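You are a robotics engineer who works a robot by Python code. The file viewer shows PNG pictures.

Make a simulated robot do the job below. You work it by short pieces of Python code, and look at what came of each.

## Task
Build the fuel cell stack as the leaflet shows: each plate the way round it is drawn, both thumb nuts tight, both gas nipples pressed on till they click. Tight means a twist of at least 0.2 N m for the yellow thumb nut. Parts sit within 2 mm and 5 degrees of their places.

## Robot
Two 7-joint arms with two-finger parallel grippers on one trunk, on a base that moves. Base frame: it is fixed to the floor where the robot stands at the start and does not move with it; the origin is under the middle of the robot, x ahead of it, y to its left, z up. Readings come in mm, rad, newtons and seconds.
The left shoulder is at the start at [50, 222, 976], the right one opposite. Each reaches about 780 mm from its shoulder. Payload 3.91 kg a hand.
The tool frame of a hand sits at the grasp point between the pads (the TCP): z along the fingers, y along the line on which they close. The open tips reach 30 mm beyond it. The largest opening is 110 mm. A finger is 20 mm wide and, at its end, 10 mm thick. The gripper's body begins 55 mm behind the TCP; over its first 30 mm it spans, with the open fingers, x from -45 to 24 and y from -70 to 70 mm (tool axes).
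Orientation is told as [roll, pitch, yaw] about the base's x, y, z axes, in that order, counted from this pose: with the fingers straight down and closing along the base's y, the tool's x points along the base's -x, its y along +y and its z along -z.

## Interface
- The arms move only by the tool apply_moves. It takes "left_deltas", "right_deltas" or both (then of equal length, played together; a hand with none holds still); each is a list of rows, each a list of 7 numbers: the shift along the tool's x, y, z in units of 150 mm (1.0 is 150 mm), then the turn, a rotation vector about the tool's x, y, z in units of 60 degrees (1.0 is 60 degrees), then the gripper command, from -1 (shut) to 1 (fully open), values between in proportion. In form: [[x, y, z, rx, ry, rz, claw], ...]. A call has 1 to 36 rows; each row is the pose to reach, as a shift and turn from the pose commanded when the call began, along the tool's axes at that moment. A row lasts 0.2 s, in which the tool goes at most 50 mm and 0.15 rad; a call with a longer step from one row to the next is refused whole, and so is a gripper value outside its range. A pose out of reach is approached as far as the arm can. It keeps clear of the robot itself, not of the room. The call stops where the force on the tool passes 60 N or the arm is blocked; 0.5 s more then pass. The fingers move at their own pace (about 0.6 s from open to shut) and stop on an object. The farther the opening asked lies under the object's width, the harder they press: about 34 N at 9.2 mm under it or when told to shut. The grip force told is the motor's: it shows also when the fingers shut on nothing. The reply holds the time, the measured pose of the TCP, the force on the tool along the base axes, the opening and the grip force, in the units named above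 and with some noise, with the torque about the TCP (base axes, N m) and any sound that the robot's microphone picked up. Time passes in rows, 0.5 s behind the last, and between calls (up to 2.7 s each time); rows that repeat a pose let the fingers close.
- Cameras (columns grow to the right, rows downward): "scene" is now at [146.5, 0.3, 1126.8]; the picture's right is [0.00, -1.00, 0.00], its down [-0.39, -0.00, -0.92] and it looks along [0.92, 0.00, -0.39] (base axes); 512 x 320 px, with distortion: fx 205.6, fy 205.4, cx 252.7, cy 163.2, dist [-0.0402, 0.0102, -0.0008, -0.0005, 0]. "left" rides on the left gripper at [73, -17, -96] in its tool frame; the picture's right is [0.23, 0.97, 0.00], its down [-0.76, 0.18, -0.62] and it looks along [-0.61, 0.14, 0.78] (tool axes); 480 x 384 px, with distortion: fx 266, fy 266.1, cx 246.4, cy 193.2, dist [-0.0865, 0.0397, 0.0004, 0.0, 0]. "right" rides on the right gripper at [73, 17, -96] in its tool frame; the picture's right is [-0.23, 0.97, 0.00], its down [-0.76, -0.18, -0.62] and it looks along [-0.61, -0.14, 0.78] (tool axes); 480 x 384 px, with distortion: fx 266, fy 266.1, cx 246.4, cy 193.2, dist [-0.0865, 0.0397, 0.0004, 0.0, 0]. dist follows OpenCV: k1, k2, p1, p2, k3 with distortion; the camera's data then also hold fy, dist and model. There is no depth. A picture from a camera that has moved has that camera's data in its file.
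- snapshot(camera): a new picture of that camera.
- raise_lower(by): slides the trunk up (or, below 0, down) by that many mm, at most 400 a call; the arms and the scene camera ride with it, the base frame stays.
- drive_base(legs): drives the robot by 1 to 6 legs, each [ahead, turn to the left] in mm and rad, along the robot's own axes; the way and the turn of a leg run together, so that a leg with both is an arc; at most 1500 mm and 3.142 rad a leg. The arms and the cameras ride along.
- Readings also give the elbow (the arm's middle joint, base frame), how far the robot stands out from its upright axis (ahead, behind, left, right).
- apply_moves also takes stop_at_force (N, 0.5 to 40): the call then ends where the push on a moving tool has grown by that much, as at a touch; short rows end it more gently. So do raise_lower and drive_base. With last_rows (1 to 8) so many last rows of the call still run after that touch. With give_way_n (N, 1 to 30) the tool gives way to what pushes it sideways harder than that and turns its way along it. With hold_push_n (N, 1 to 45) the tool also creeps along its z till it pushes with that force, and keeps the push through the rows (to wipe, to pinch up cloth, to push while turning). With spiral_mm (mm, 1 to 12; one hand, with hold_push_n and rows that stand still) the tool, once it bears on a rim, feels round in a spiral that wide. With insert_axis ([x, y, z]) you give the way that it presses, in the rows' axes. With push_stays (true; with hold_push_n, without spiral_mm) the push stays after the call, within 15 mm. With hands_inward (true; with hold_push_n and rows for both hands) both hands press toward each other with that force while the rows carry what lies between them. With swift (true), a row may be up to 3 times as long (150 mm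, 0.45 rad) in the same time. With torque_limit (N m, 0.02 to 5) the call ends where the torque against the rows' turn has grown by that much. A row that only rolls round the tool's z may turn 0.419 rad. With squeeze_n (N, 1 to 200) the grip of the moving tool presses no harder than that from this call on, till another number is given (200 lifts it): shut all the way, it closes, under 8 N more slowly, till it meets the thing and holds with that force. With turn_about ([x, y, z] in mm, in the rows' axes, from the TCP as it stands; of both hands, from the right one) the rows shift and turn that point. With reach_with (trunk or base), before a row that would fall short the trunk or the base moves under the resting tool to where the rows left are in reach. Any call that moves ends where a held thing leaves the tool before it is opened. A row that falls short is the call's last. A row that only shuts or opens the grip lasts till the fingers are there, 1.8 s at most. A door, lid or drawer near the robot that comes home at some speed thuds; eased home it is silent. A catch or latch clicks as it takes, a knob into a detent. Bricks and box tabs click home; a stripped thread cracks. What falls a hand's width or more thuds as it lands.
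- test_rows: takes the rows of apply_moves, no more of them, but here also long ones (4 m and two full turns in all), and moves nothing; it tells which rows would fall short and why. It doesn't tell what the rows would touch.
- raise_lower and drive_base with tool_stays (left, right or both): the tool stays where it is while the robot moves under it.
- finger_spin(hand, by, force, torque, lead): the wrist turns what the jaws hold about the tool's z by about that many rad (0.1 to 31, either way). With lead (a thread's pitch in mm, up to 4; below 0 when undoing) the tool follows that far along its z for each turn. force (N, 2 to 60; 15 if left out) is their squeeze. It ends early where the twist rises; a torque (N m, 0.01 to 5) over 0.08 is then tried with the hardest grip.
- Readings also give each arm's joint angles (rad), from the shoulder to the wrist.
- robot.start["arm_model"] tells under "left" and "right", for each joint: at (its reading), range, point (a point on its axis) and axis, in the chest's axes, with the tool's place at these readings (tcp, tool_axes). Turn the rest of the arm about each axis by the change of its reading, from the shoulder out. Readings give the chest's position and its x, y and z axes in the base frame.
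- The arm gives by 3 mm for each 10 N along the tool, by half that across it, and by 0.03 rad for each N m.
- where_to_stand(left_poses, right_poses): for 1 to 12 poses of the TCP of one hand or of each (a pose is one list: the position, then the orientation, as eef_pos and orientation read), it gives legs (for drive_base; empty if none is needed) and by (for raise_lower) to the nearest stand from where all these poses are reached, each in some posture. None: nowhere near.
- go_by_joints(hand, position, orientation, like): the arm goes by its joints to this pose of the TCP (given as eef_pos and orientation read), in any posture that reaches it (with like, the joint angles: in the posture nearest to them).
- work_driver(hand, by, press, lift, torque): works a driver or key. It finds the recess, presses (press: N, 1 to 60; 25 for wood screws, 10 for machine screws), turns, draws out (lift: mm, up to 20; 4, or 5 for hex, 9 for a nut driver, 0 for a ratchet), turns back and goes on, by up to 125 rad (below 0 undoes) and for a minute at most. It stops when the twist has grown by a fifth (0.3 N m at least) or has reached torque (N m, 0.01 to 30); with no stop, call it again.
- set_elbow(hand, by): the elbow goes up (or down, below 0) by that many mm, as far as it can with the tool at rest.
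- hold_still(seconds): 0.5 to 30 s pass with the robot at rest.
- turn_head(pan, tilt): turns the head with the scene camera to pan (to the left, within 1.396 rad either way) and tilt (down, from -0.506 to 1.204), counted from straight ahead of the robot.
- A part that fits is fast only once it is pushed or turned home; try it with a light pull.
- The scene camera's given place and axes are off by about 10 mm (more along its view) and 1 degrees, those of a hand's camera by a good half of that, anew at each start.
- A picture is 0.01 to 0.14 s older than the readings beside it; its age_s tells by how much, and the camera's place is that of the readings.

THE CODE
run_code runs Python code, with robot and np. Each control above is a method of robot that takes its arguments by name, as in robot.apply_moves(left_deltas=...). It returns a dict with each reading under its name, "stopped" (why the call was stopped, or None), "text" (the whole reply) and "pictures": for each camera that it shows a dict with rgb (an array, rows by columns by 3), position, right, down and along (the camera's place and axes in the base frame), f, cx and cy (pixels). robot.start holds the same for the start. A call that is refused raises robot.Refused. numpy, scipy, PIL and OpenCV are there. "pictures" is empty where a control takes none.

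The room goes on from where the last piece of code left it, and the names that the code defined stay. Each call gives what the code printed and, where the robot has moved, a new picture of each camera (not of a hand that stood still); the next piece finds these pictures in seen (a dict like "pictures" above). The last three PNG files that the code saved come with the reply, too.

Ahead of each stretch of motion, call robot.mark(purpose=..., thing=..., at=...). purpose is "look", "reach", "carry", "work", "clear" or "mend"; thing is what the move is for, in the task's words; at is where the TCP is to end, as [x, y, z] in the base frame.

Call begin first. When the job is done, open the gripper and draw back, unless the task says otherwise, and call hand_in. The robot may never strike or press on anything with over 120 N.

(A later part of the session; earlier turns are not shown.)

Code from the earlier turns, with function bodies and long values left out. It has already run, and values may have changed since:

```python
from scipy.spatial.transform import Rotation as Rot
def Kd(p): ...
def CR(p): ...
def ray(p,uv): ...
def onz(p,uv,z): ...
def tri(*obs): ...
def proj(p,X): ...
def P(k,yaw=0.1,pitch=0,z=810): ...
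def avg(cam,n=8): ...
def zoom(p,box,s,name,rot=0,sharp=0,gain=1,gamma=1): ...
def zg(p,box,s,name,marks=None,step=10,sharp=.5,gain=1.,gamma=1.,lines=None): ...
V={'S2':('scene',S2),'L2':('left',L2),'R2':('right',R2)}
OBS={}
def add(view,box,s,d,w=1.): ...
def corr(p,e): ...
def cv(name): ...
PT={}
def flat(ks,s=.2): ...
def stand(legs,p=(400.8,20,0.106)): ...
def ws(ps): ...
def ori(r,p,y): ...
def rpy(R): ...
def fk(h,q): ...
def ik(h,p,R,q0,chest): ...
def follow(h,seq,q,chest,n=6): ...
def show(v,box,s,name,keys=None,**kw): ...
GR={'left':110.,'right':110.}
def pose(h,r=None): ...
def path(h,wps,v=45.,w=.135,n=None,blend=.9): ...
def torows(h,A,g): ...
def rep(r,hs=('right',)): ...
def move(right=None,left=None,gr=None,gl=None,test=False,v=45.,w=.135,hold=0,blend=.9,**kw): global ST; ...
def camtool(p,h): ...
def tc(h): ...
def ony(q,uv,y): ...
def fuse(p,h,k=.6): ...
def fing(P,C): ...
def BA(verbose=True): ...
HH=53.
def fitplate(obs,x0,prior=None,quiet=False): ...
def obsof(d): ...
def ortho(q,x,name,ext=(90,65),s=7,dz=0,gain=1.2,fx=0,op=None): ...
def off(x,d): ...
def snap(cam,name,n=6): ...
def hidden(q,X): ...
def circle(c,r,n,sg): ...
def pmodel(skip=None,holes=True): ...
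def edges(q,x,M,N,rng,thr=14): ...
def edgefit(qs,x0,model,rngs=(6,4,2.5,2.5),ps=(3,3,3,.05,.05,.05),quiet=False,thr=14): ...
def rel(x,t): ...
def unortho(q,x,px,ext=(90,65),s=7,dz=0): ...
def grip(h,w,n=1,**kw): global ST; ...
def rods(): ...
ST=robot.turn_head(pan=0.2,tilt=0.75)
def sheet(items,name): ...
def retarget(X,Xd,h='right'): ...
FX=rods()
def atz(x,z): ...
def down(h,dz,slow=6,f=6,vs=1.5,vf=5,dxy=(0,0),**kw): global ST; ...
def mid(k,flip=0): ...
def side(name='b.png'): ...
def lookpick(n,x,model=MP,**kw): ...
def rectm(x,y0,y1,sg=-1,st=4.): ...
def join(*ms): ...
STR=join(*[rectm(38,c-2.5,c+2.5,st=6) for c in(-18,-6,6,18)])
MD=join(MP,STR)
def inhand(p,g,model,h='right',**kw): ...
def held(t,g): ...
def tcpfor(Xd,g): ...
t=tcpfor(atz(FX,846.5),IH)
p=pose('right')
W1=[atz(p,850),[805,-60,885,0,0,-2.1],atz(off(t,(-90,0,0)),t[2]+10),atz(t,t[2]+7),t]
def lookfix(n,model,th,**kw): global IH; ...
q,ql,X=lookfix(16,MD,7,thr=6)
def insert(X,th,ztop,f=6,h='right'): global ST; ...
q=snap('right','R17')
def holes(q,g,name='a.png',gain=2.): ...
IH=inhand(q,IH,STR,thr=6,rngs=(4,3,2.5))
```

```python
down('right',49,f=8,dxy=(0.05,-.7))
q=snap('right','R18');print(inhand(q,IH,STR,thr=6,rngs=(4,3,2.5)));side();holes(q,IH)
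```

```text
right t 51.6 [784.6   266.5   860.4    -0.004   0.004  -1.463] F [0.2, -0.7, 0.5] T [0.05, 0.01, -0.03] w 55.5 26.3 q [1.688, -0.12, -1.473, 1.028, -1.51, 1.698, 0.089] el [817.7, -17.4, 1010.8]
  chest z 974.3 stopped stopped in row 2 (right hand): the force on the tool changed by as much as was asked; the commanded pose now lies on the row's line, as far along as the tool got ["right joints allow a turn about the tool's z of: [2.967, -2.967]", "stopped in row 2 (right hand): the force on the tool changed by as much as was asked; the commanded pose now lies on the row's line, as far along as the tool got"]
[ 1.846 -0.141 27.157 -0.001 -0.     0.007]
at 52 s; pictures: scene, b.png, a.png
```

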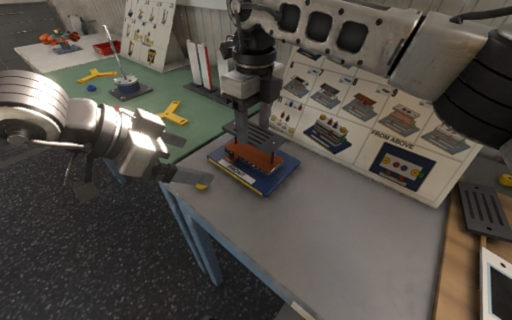

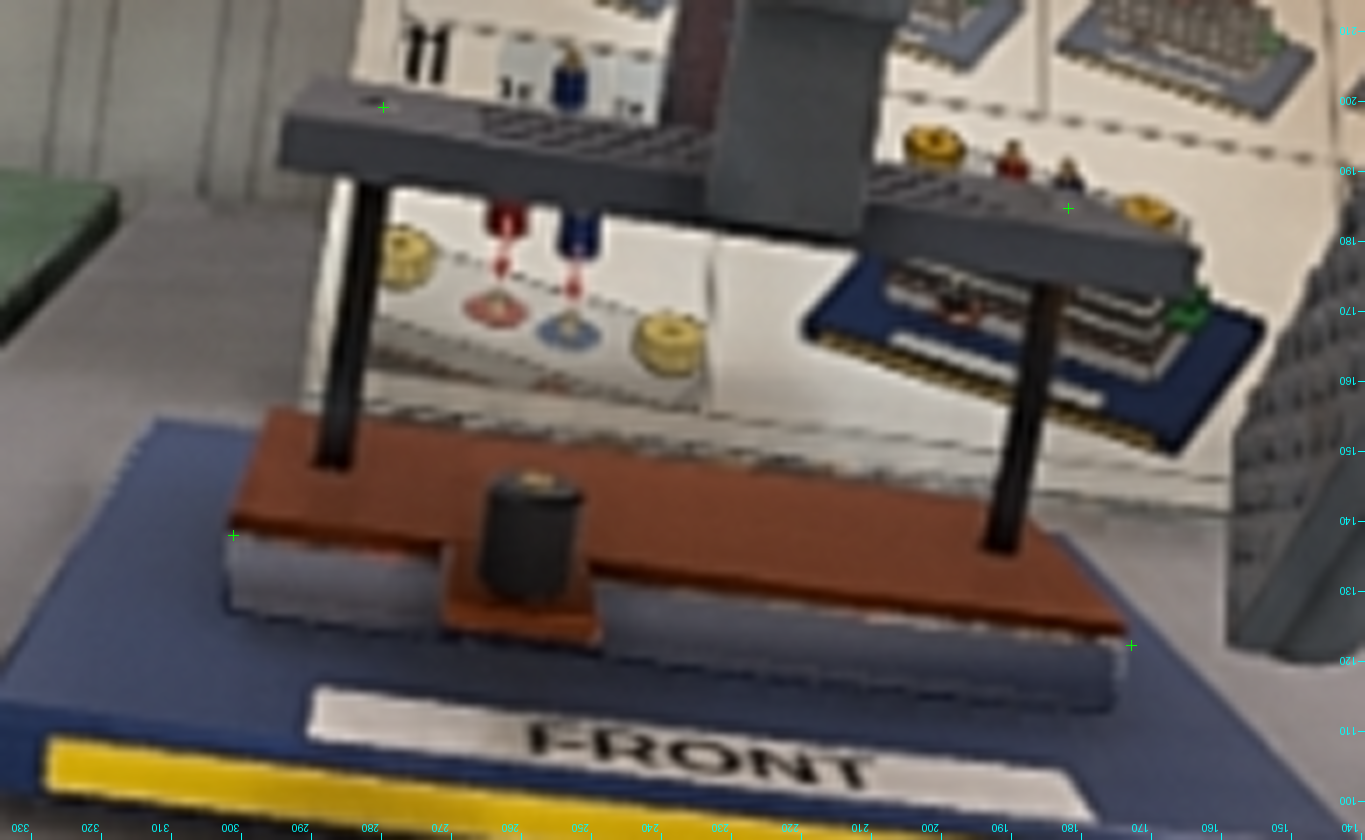

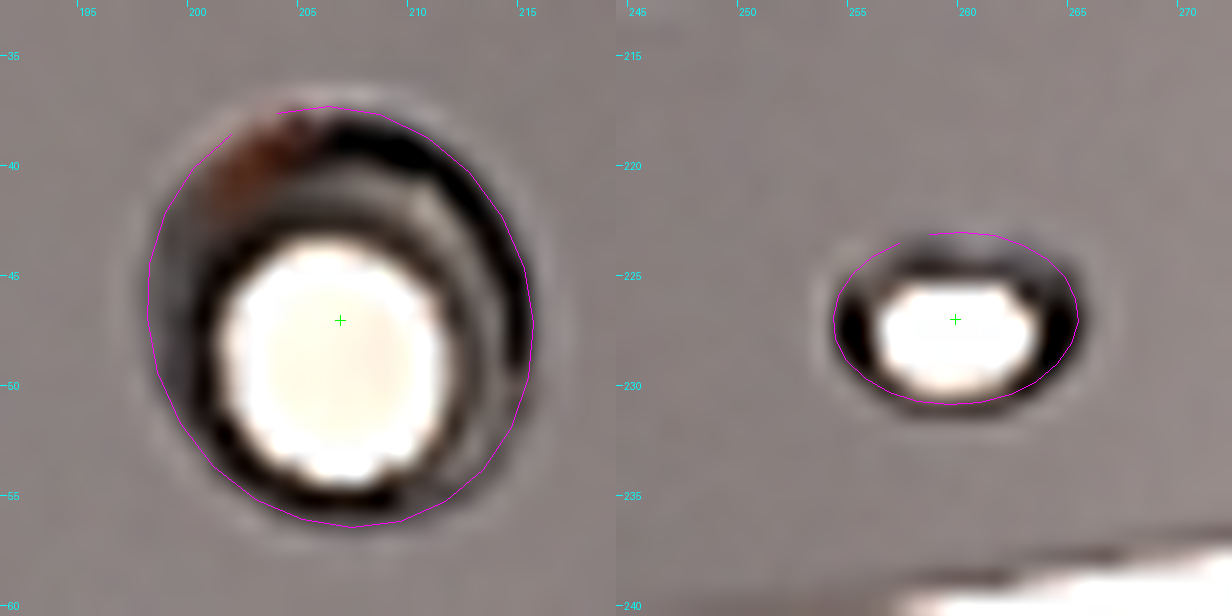

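```python
def rows_go(h,A,**kw):
    global ST
    ST=robot.apply_moves(**{h+'_deltas':torows(h,np.array(A),GR[h])},**kw);rep(ST,[h]);return ST
def recentre(h,d,dz,f=8,dyaw=0):
    p=pose(h);t=off(p,(d[0],d[1],0));t[5]+=dyaw
    zs=[-.8,-.8,.5,2,4]+list(np.linspace(4,dz-4,int(np.ceil((dz-8)/4.8))+1)[1:] if dz>9 else [])
    zs+=list(np.linspace(zs[-1],dz+1,4)[1:])
    return rows_go(h,[atz(t,t[2]-z) for z in zs],stop_at_force=f)
recentre('right',(-.9,-.25),48)
q=snap('right','R19');print(inhand(q,IH,STR,thr=6,rngs=(4,3,2.5)));side();holes(q,IH)
```

```text
right t 53.5 [785.3   265.2   859.2    -0.004   0.     -1.463] F [0.5, 0.1, -0.6] T [0.0, 0.02, 0.0] w 55.5 25.7 q [1.688, -0.117, -1.475, 1.035, -1.51, 1.7, 0.091] el [822.8, -20.1, 1012.7]
  chest z 974.3 stopped stopped in row 7 (right hand): the force on the tool changed by as much as was asked; the commanded pose now lies on the row's line, as far along as the tool got ["right joints allow a turn about the tool's z of: [2.967, -2.967]", "stopped in row 7 (right hand): the force on the tool changed by as much as was asked; the commanded pose now lies on the row's line, as far along as the tool got"]
[ 1.851 -0.139 27.129 -0.     0.001  0.006]
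at 53 s; pictures: scene, b.png, a.png
```

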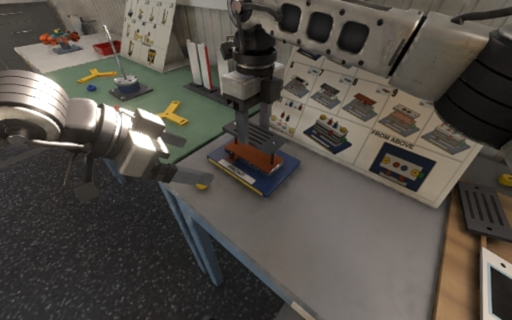

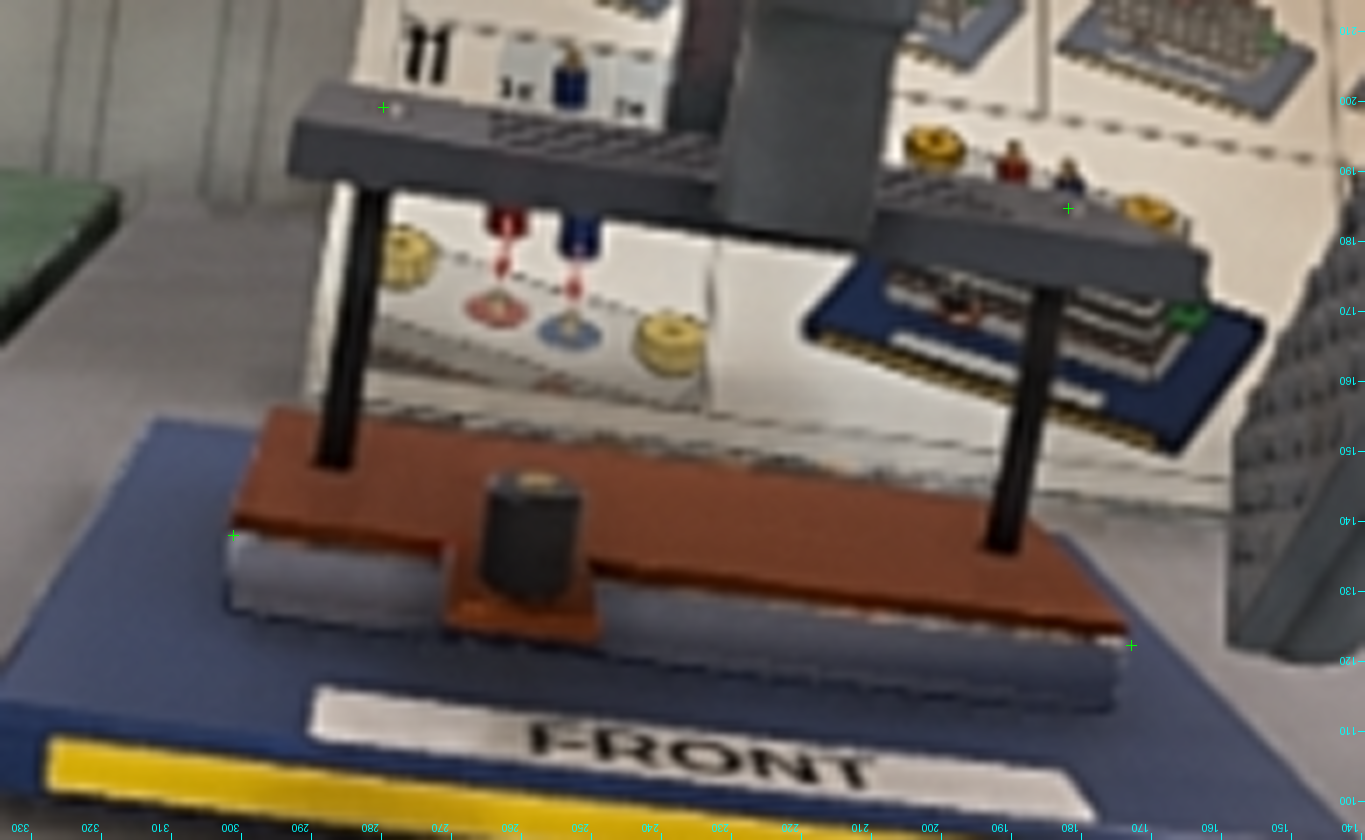

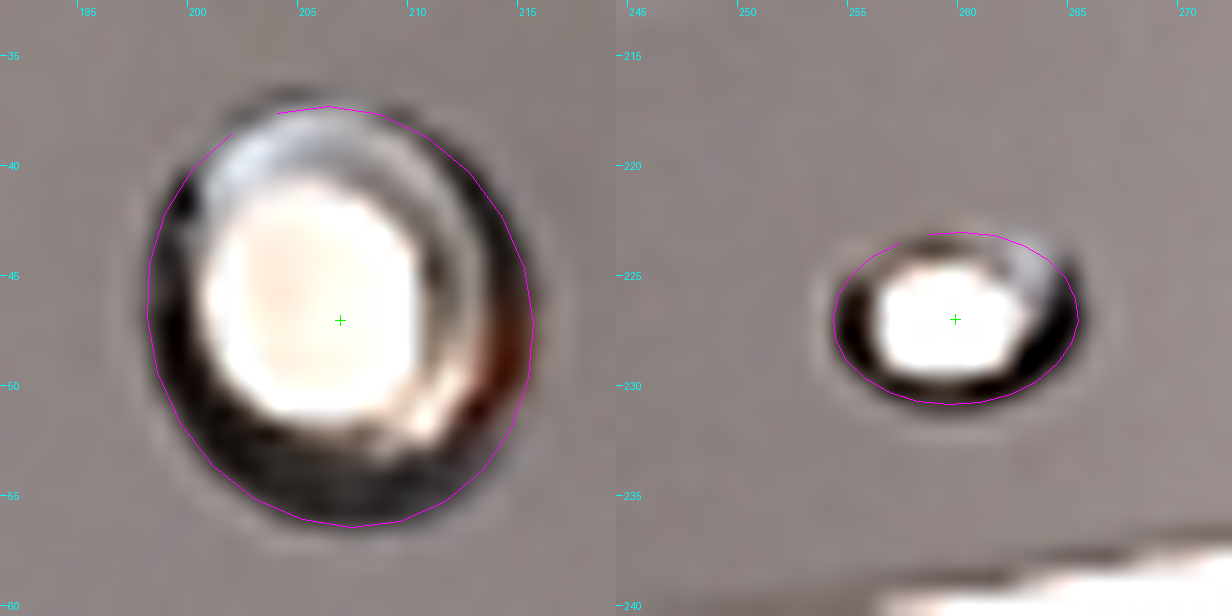

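```python
def spiral(h,push=8,sp=1.5,n=3,**kw):
    global ST
    ST=robot.apply_moves(**{h+'_deltas':[[0,0,0,0,0,0,float(GR[h]/55-1)]]*n},hold_push_n=push,spiral_mm=sp,**kw);rep(ST,[h]);return ST
spiral('right')
q=snap('right','R20');print(inhand(q,IH,STR,thr=6,rngs=(4,3,2.5)));side();holes(q,IH)
```

```text
right t 73.2 [784.1   266.    810.9    -0.004   0.     -1.455] F [-0.4, -4.7, 6.6] T [0.05, -0.09, -0.29] w 55.5 26.3 q [1.607, -0.11, -1.531, 1.061, -1.553, 1.621, 0.094] el [827.0, -18.9, 984.3]
  chest z 975.3 stopped None ['left_mean force: [-0.1, 0.03, 0.05]', 'right_mean force: [0.67, 0.72, 5.72]', "right joints allow a turn about the tool's z of: [2.793, -2.967]", 'the right tool went since the first touch: [0.1, 0.3, -0.8]']
[ 1.807 -0.137 26.361  0.002  0.003  0.004]
at 73 s; pictures: scene, right, b.png, a.png
```

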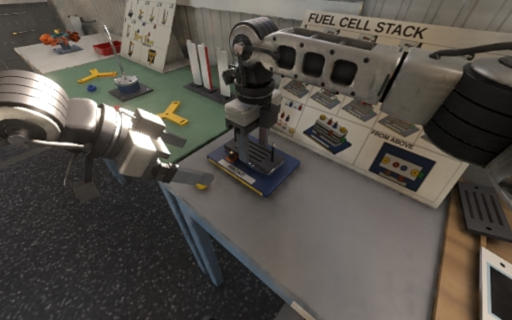

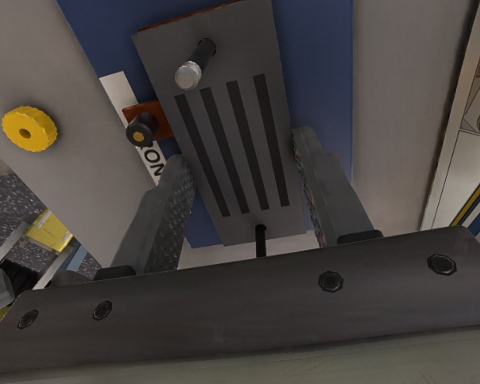

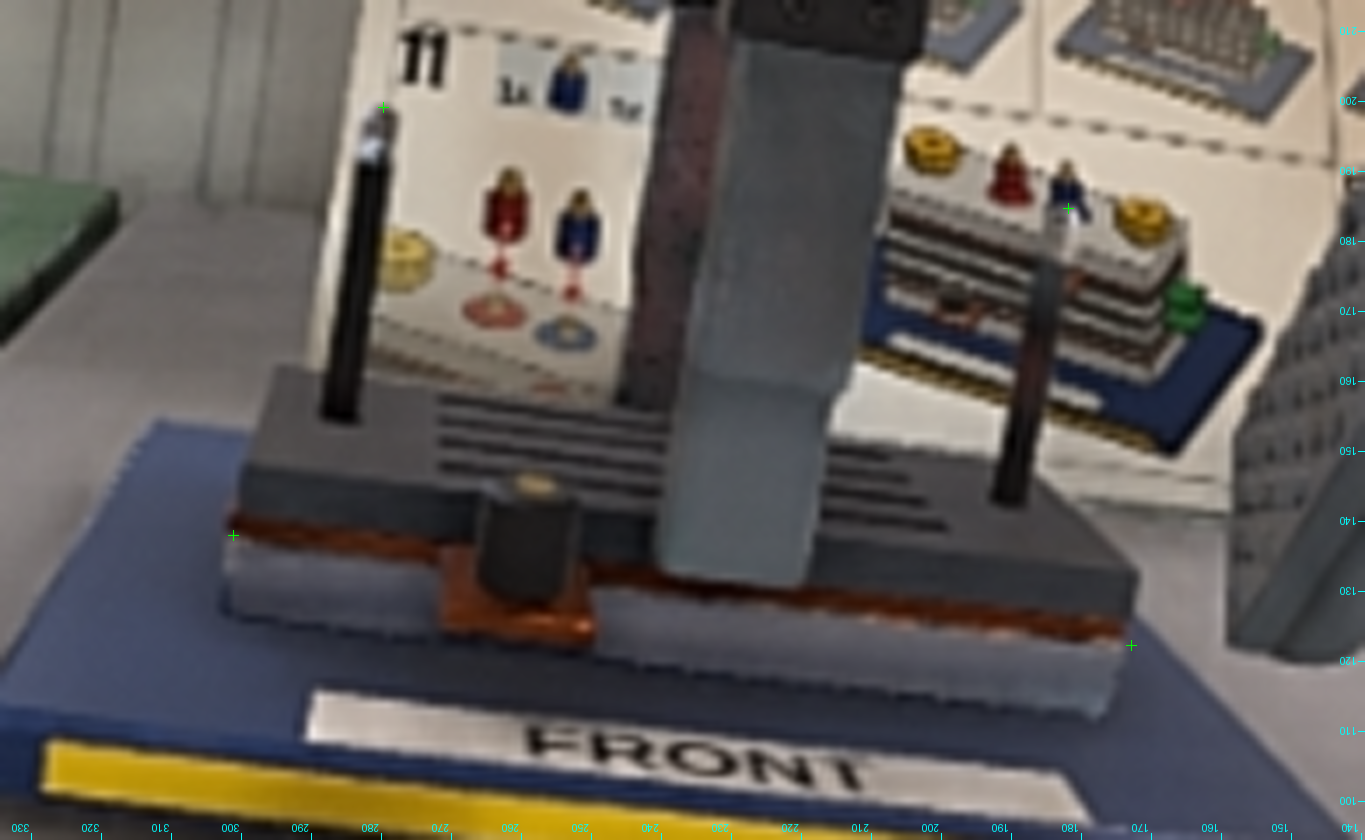

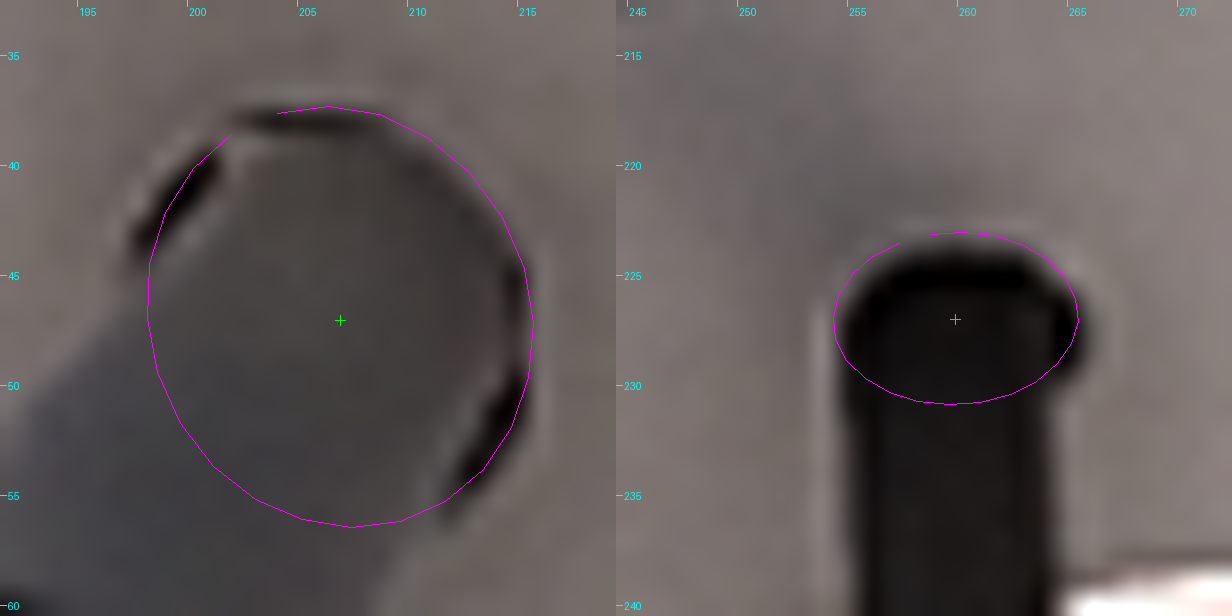

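```python
MM=pmodel(lambda M:(M[:,0]<-64)&(abs(M[:,1])<14))
q=cv('R12');ob=[(q,np.array([373,165.5]),(-53,0,0),1),(q,np.array([354,138]),(-65,-28,0),1),(cv('R2'),OBS[('R2','m2l')][0],(-53,0,0),1),(cv('S4'),OBS[('S4','m2l')][0],(-53,0,0),1),(cv('R4'),np.array([33.7,260.5]),(53,0,0),1),(cv('S4'),np.array([225+1216/6-.5,100+465/6-.5]),(65,-28,0),1)]
M2=fitplate(ob,[815,-464,765,0,0,-4.61]);M2=edgefit([cv('R12'),cv('R13')],M2,MM,rngs=(4,3,2.5));ortho(cv('R13'),M2,'a.png',op=66);ortho(cv('S4'),M2,'b.png',op=66)
p=pose('right')
W1=[atz(p,880),[810,-60,880,0,0,-2.5],[840,-330,870,0,0,-3.8],off(M2,(0,0,-75)),off(M2,(0,0,-45))]
move(W1,test=True,blend=.6)
```

```text
plate [ 823.717 -461.864  769.126   -0.242   -0.003   -4.48 ] sd [0.242 0.236 0.325 0.013 0.005 0.003] rms 0.81
edgefit [ 822.759 -459.851  772.553   -0.223    0.01    -4.543] n [43, 28] med 0.12 in 0.73
27 rows right hand would fall short: row 26, 27 (row 26: joint 2, 6 at its end (1 is at the shoulder); short by 24.0 mm and 0.105 rad; another posture of the arm reaches the last pose; with reach_with the robot looks for a place from which the rows are in reach)
at 73 s; pictures: scene, a.png, b.png
```

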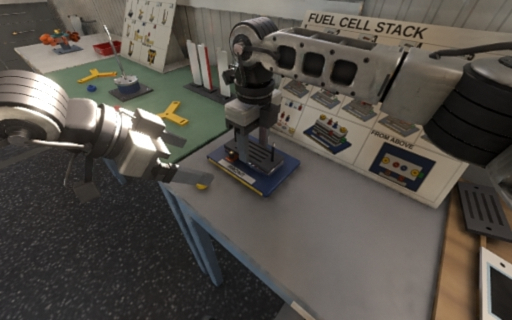

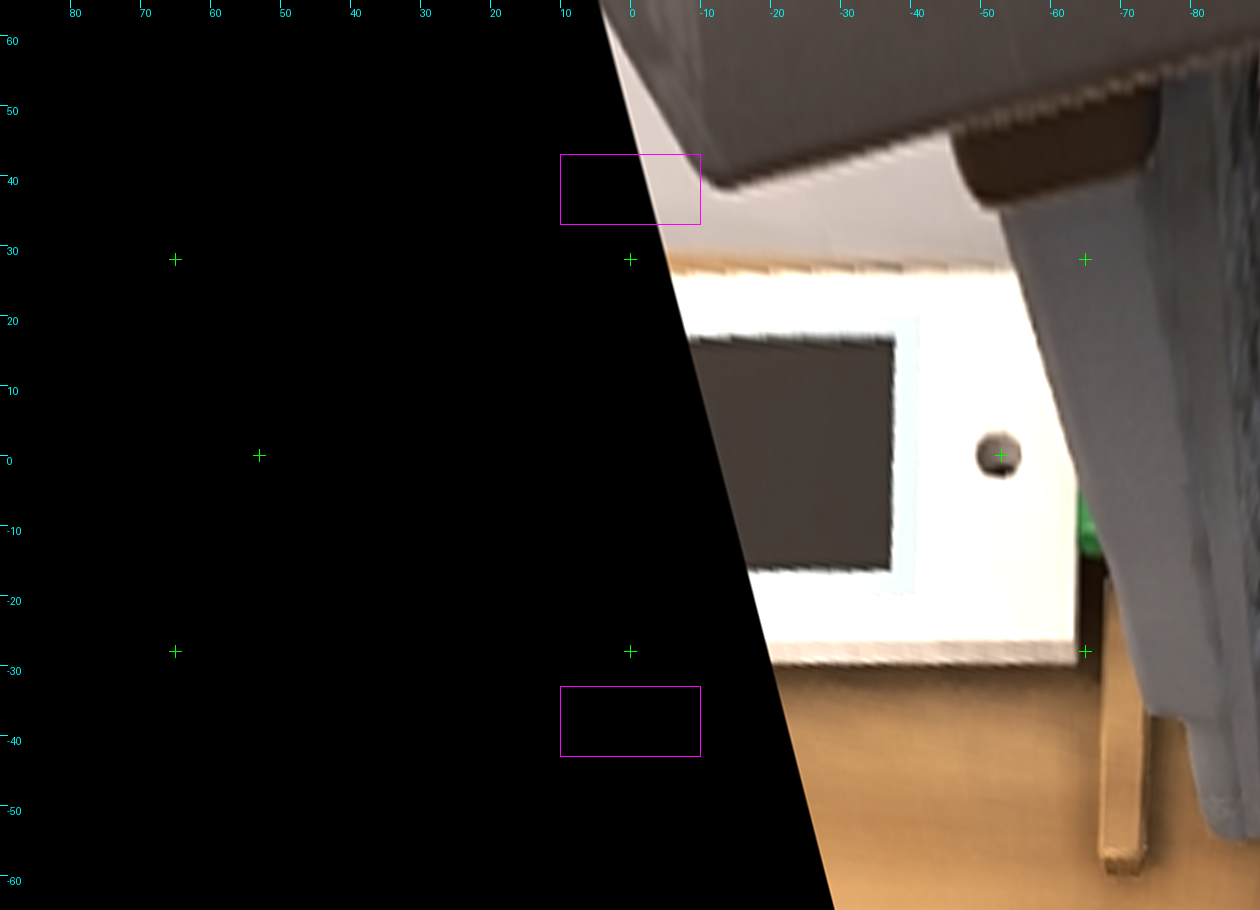

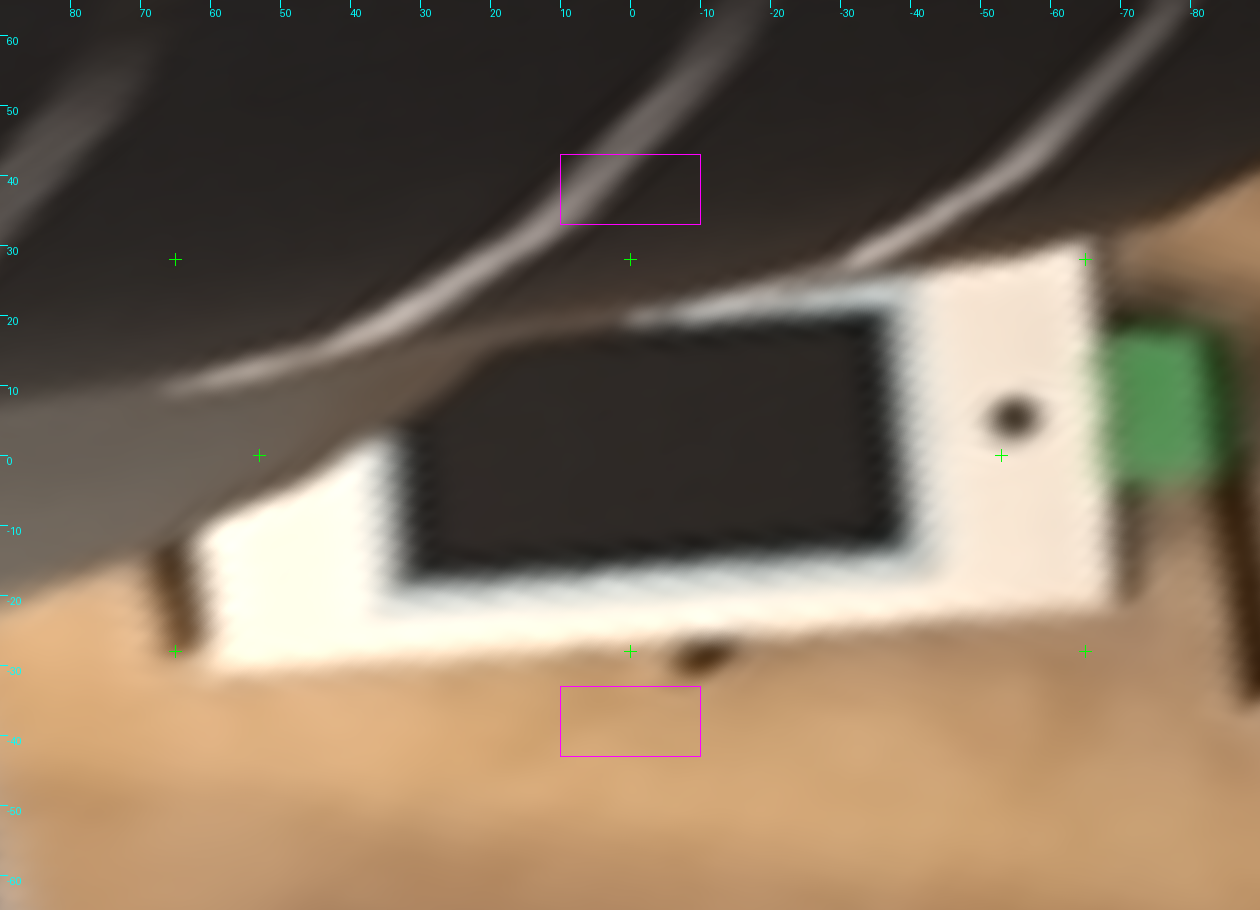

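```python
M2o=M2.copy()
ob=[(cv('R13'),unortho(cv('R13'),M2o,px),m,1) for px,m in [((998,454),(-53,0,0)),((1077,641),(-65,-28,0))]]
ob+=[(cv('S4'),unortho(cv('S4'),M2o,px),m,.7) for px,m in [((1015,418),(-53,0,0)),((1122,610),(-65,-28,0)),((207,677),(65,-28,0))]]
ob+=[(cv('R2'),np.array(uv),m,1) for uv,m in [(OBS[('R2','m2l')][0],(-53,0,0)),((176/5-.5,60+368/5-.5),(-65,28,0)),((289/5-.5,60+523/5-.5),(-65,-28,0))]]
ob+=[(cv('R4'),np.array([102/3-.5,783/3-.5]),(53,0,0),1),(cv('R4'),np.array([183/3-.5,820/3-.5]),(65,-28,0),.7),(cv('R5'),np.array([101/3-.5,844/3-.5]),(53,0,0),1)]
M2=fitplate(ob,[815,-464,765,0,0,-4.61])
ortho(cv('R13'),M2,'a.png',op=66,s=5);ortho(cv('S4'),M2,'b.png',op=66,s=5);ortho(cv('R2'),M2,'c.png',op=66,s=5)
W1=[atz(p,880),[810,-60,880,0,0,-2.5],[840,-330,870,0,0,-3.8],off(M2,(0,0,-75)),off(M2,(0,0,-45))]
move(W1+[off(M2,(0,0,-24))],test=True,blend=.6)
```

```text
plate [ 824.205 -461.774  768.724   -0.224    0.006   -4.473] sd [0.172 0.138 0.208 0.008 0.003 0.003] rms 0.93
27 rows right hand would fall short: row 25, 26, 27 (row 25: joint 2, 6 at its end (1 is at the shoulder); short by 13.0 mm and 0.052 rad; another posture of the arm reaches the last pose; with reach_with the robot looks for a place from which the rows are in reach)
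at 73 s; pictures: scene, a.png, b.png, c.png
```

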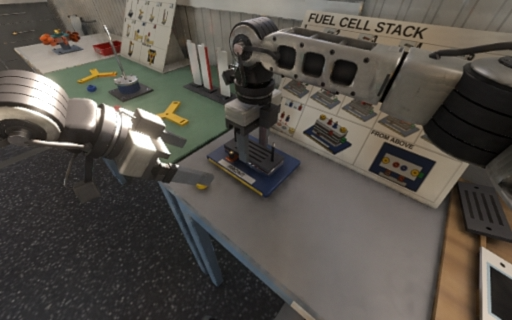

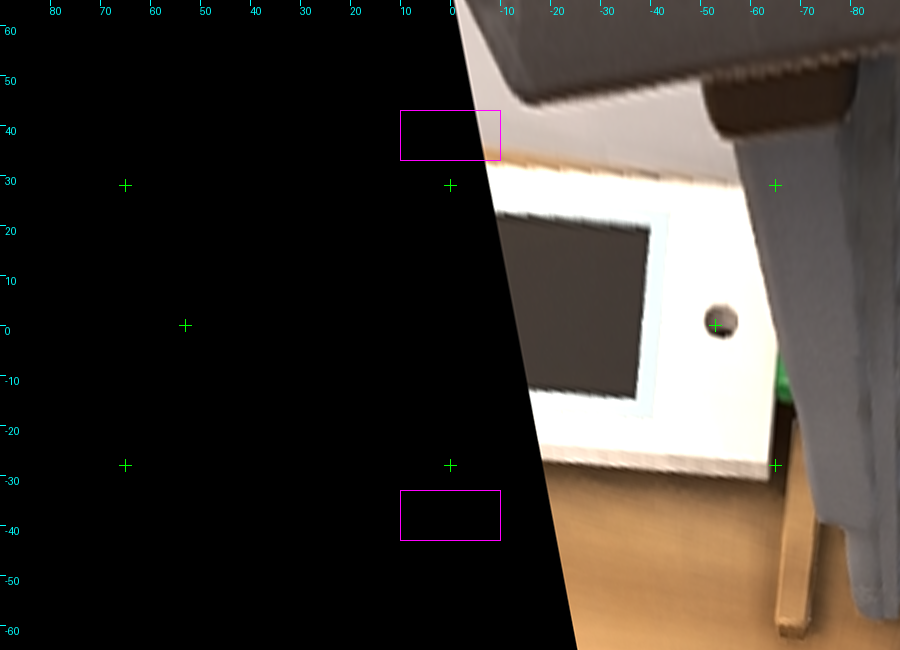

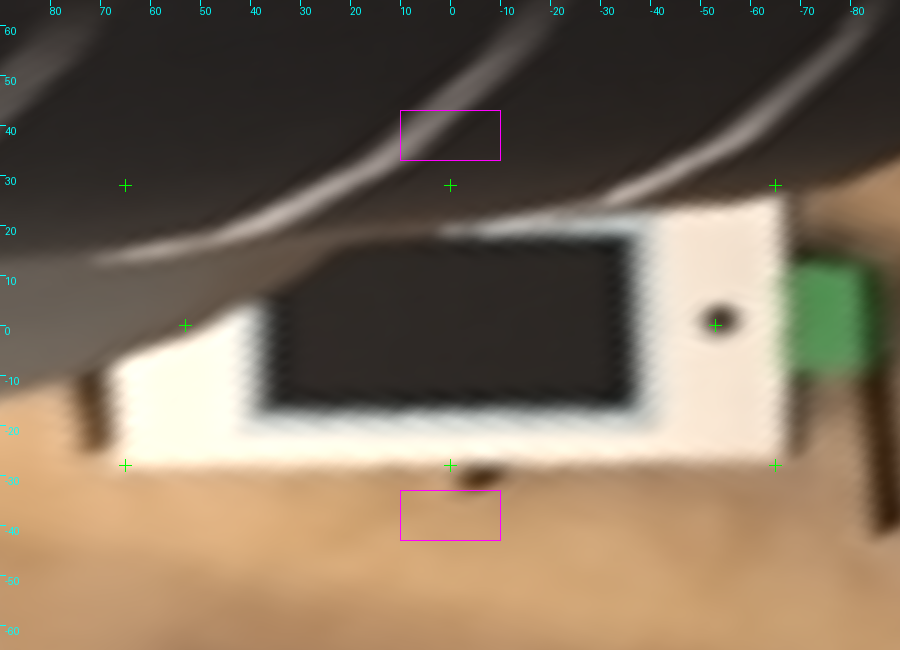

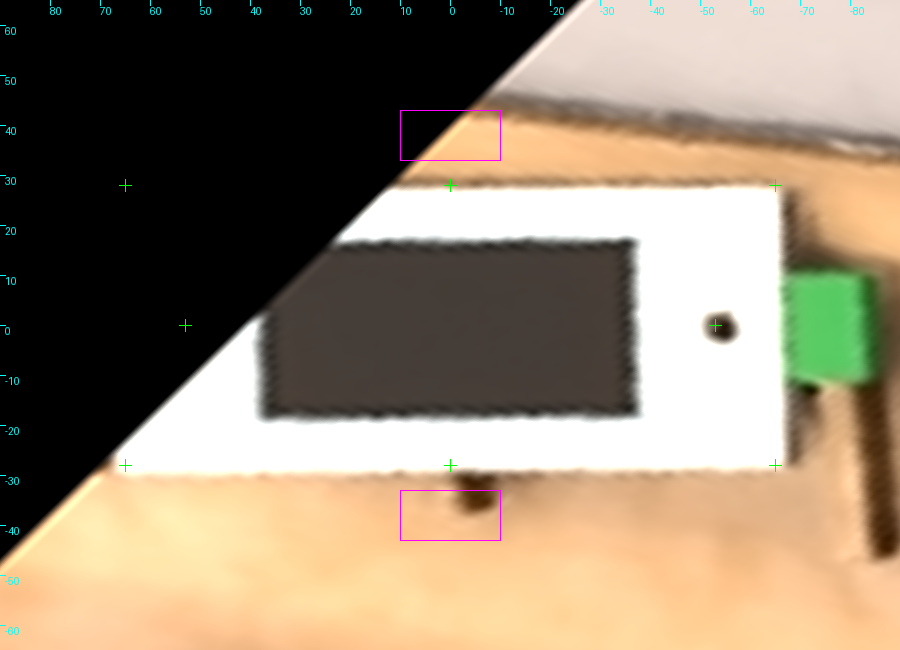

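```python
p=pose('right');M2v=np.array([821,-463,766,0,0,-4.53])
W1=[atz(p,880),[810,-60,880,0,0,-2.5],[850,-330,860,0,0,-3.8],off(M2v,(0,0,-75)),off(M2v,(0,0,-58))]
move(W1+[off(M2v,(0,0,-22))],test=True,blend=.6)
```

```text
27 rows every row is in reach
at 73 s; pictures: scene
```

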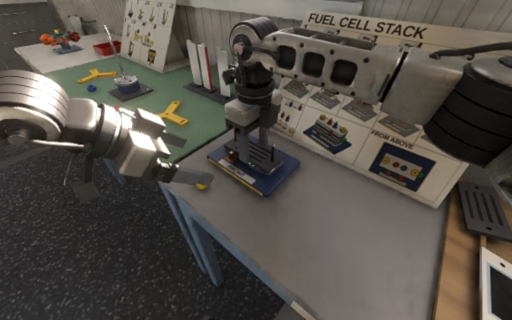

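```python
robot.mark(purpose='clear',thing='first graphite plate',at=atz(p,880)[:3].tolist())
grip('right',66)
robot.mark(purpose='reach',thing='first membrane',at=off(M2v,(0,0,-24))[:3].tolist())
move(W1,blend=.6)
q=snap('right','R21');zg(q,(60,0,400,280),4,'a.png',marks=proj(q,[off(M2,m)[:3] for m in [(53,0,0),(-53,0,0),(-65,28,0),(-65,-28,0)]]));side()
```

```text
right t 74.1 [786.5   267.    810.3    -0.004  -0.002  -1.455] F [1.4, 0.1, -0.9] T [0.02, -0.02, -0.02] w 66.3 0.0 q [1.607, -0.11, -1.531, 1.059, -1.553, 1.621, 0.093] el [825.6, -16.1, 988.4]
  chest z 975.4 stopped None ['left_mean force: [0.39, 0.08, -0.22]', 'right_mean force: [-0.08, -0.45, 0.24]', "right joints allow a turn about the tool's z of: [2.793, -2.967]"]
right t 79.8 [ 812.9   -461.4    820.6      0.001    0.001   -4.543] F [-0.3, 0.5, -0.1] T [0.02, -0.03, -0.01] w 66.3 0.1 q [1.515, 2.532, -1.436, 2.171, -1.477, 1.63, 1.651] el [531.3, -513.7, 992.5]
  chest z 976.3 stopped None ["right joints allow a turn about the tool's z of: [1.396, -4.538]"]
at 80 s; pictures: scene, right, a.png, b.png
```

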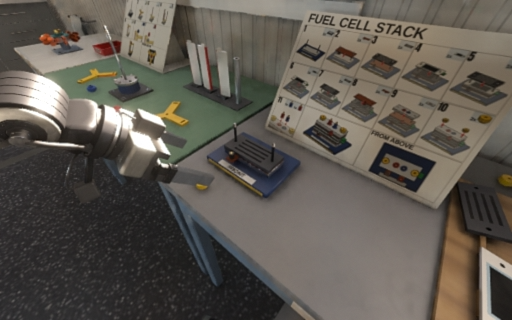

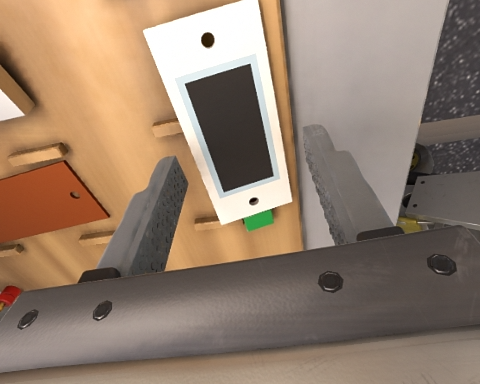

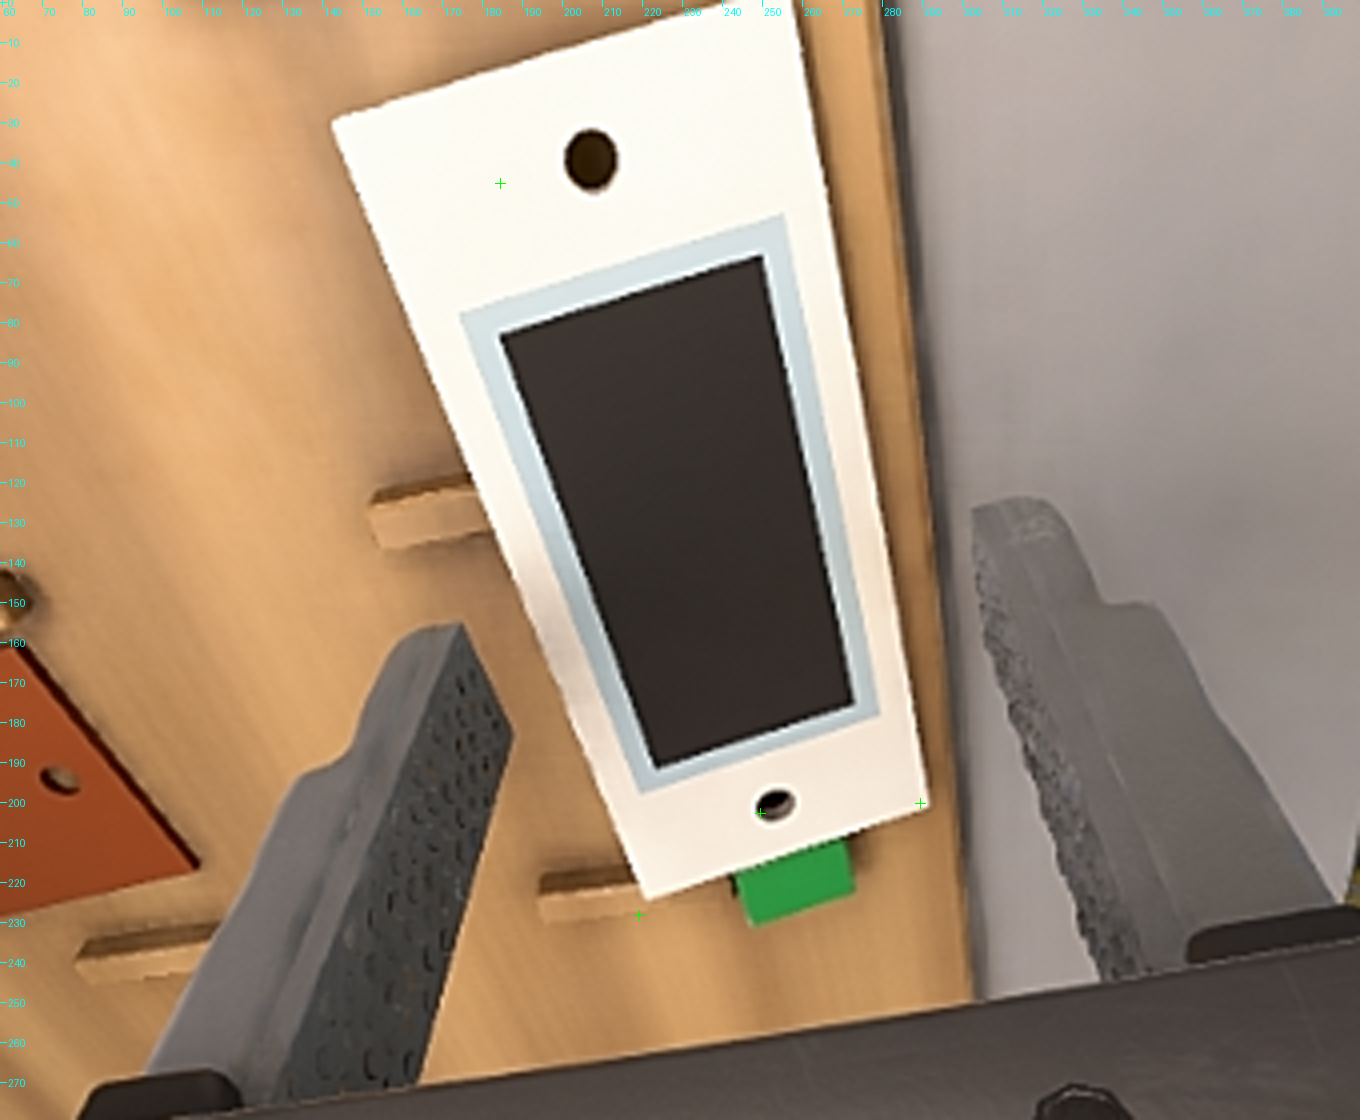

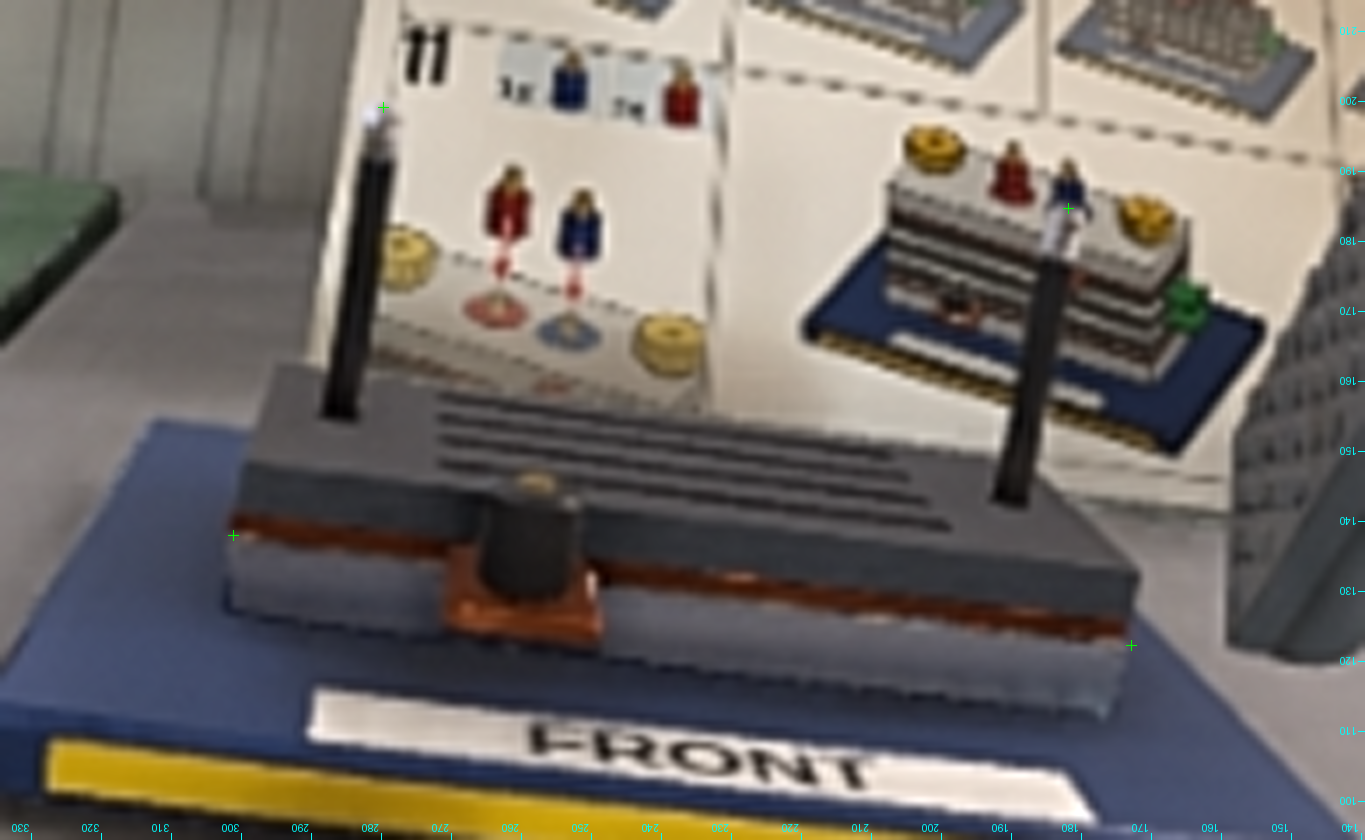

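```python
def px(box,s,xy): return np.array([box[0]+xy[0]/s-.5,box[1]+xy[1]/s-.5])
ob=[(q,px((60,0),4,a),m,1) for a,m in [((591,161),(53,0,0)),((775,805),(-53,0,0)),((330,123),(65,-28,0)),((648,901),(-65,-28,0)),((930,806),(-65,28,0))]]
M2=fitplate(ob,M2v);M2=edgefit(q,M2,MM,rngs=(3,2.5));ortho(q,M2,'a.png',op=66);print(rel(M2,pose('right')))
print([off(M2,(a*65,b*28,0))[:3].round(1) for a in(1,-1) for b in(1,-1)])
```

```text
plate [ 817.454 -461.875  765.263   -0.229   -0.005   -4.549] sd [0.169 0.129 0.579 0.01  0.009 0.003] rms 0.12
edgefit [ 817.316 -462.035  766.053   -0.231    0.003   -4.554] n [142] med 0.09 in 0.97
[ 1.315 -4.3   54.544  0.232  0.003  0.011]
[array([ 800.6, -530.5,  759.8]), array([ 854.5, -521.9,  772.6]), array([ 780.2, -402.2,  759.5]), array([ 834. , -393.5,  772.3])]
at 80 s; pictures: a.png
```

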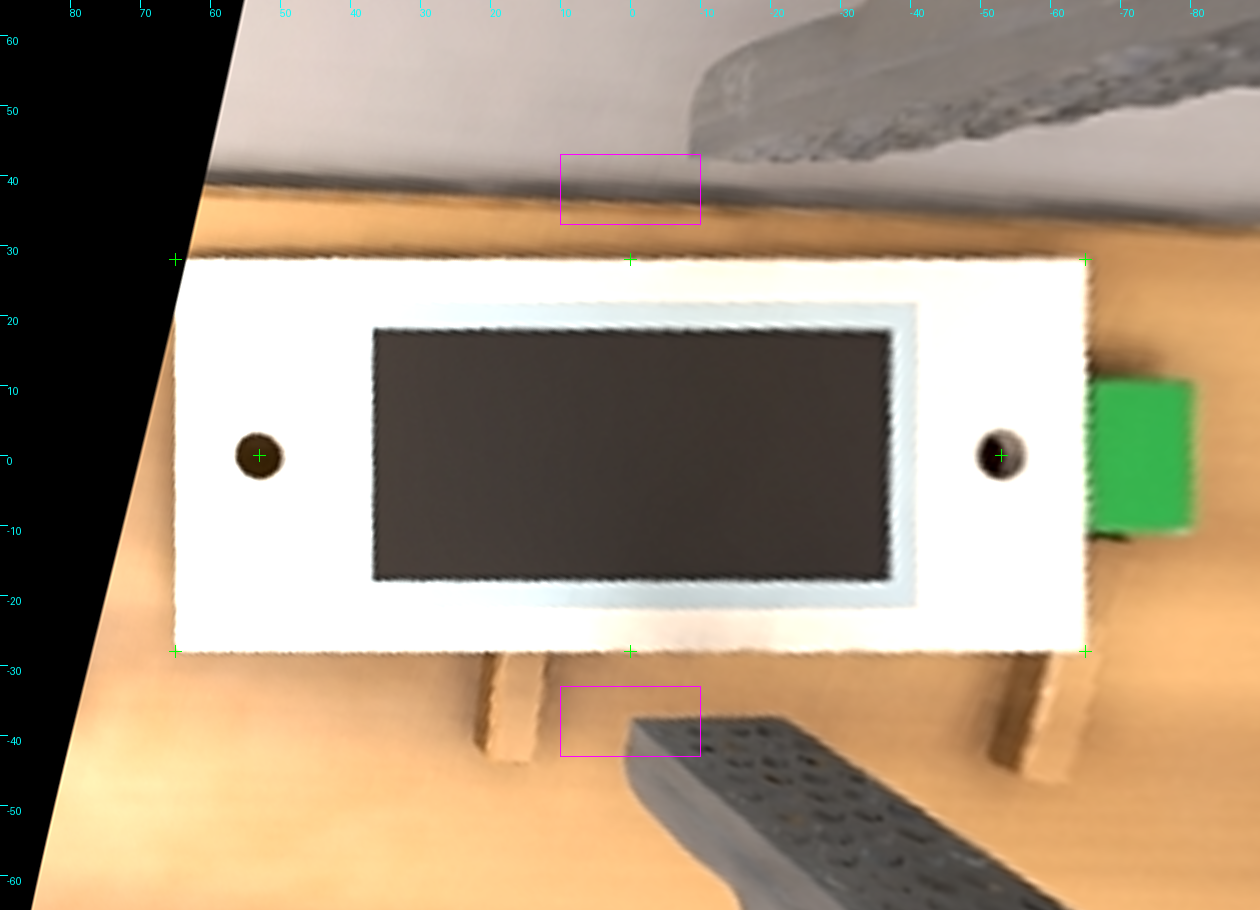

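```python
MB=rectm(37,-18,18);MMf=join(MM,MB)
CH=lambda:(445.8,-73.7,.608,ST['chest position'][2])
g=off(M2,(-3,0,-29))
move([off(M2,(-3,0,-42)),g],test=True)
q0=np.array(ST['right_joint angles'])
for dz in (0,50,100):
  for d1 in (-.8,-.4,0,.5):
    qq=q0.copy();qq[0]+=d1;c=list(CH());c[3]+=dz;a,e,el=ik('right',g[:3],ori(*g[3:]),qq,c);print(dz,d1,a.round(2),round(e,1),el.round(0))
```

```text
4 rows right hand would fall short: row 3, 4 (row 3: joint 2, 6 at its end (1 is at the shoulder); short by 12.0 mm and 0.105 rad; another posture of the arm reaches the last pose; with reach_with the robot looks for a place from which the rows are in reach)
0 -0.8 [ 2.21  2.56 -1.55  2.2  -1.81  2.    1.58] 31.5 [ 561. -485.  836.]
0 -0.4 [ 2.21  2.56 -1.55  2.2  -1.81  2.    1.58] 31.5 [ 561. -485.  836.]
0 0 [ 2.21  2.56 -1.55  2.2  -1.81  2.    1.58] 31.5 [ 561. -485.  836.]
0 0.5 [ 2.21  2.56 -1.55  2.2  -1.81  2.    1.58] 31.5 [ 561. -485.  836.]
50 -0.8 [ 0.68  2.56 -1.72  2.25 -1.23  0.4   1.47] 0.4 [ 593. -463. 1209.]
50 -0.4 [ 0.68  2.56 -1.72  2.25 -1.24  0.4   1.48] 0.6 [ 592. -463. 1208.]
50 0 [ 0.69  2.56 -1.72  2.25 -1.24  0.4   1.48] 0.7 [ 592. -463. 1208.]
50 0.5 [ 0.69  2.56 -1.72  2.25 -1.25  0.41  1.48] 0.8 [ 591. -464. 1207.]
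100 -0.8 [ 1.29  2.56 -1.94  2.21 -1.73  0.78  1.68] 0.1 [ 527. -507. 1135.]
100 -0.4 [ 1.29  2.56 -1.94  2.21 -1.73  0.78  1.68] 0.1 [ 527. -507. 1134.]
100 0 [ 1.29  2.56 -1.94  2.21 -1.73  0.78  1.68] 0.1 [ 527. -507. 1134.]
100 0.5 [ 1.3   2.56 -1.94  2.2  -1.73  0.78  1.68] 0.2 [ 527. -507. 1134.]
at 80 s; pictures: scene
```

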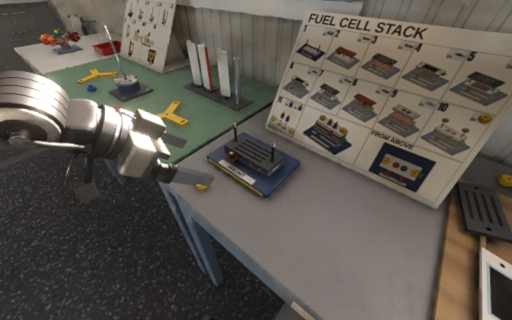

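```python
robot.mark(purpose='reach',thing='first membrane',at=g[:3].tolist())
ST=robot.raise_lower(by=100,tool_stays='both');rep(ST,['right','left'])
move([off(M2,(-3,0,-42)),g],test=True)
```

```text
right t 82.2 [ 813.    -461.6    820.6     -0.001    0.      -4.54 ] F [1.0, -0.2, -0.3] T [-0.02, 0.0, 0.0] w 66.3 0.0 q [1.595, 2.513, -1.819, 2.149, -1.714, 1.388, 1.656] el [535.6, -515.9, 1066.0]
left t 82.2 [636.5   291.6   845.7    -0.003  -0.799  -0.145] F [0.2, 0.4, -0.6] T [0.04, 0.0, 0.03] w 110.2 0.1 q [1.375, 1.429, -1.813, 2.416, -2.304, 0.562, -2.615] el [242.4, 409.7, 1058.9]
  chest z 1075.6 stopped the arm was blocked (trunk on something outside, ahead, 0.68 m up); the commanded pose is now the measured one ['the trunk leant on something, up to 30 N', 'stops so far: 1']
4 rows every row is in reach
at 82 s; pictures: scene
```

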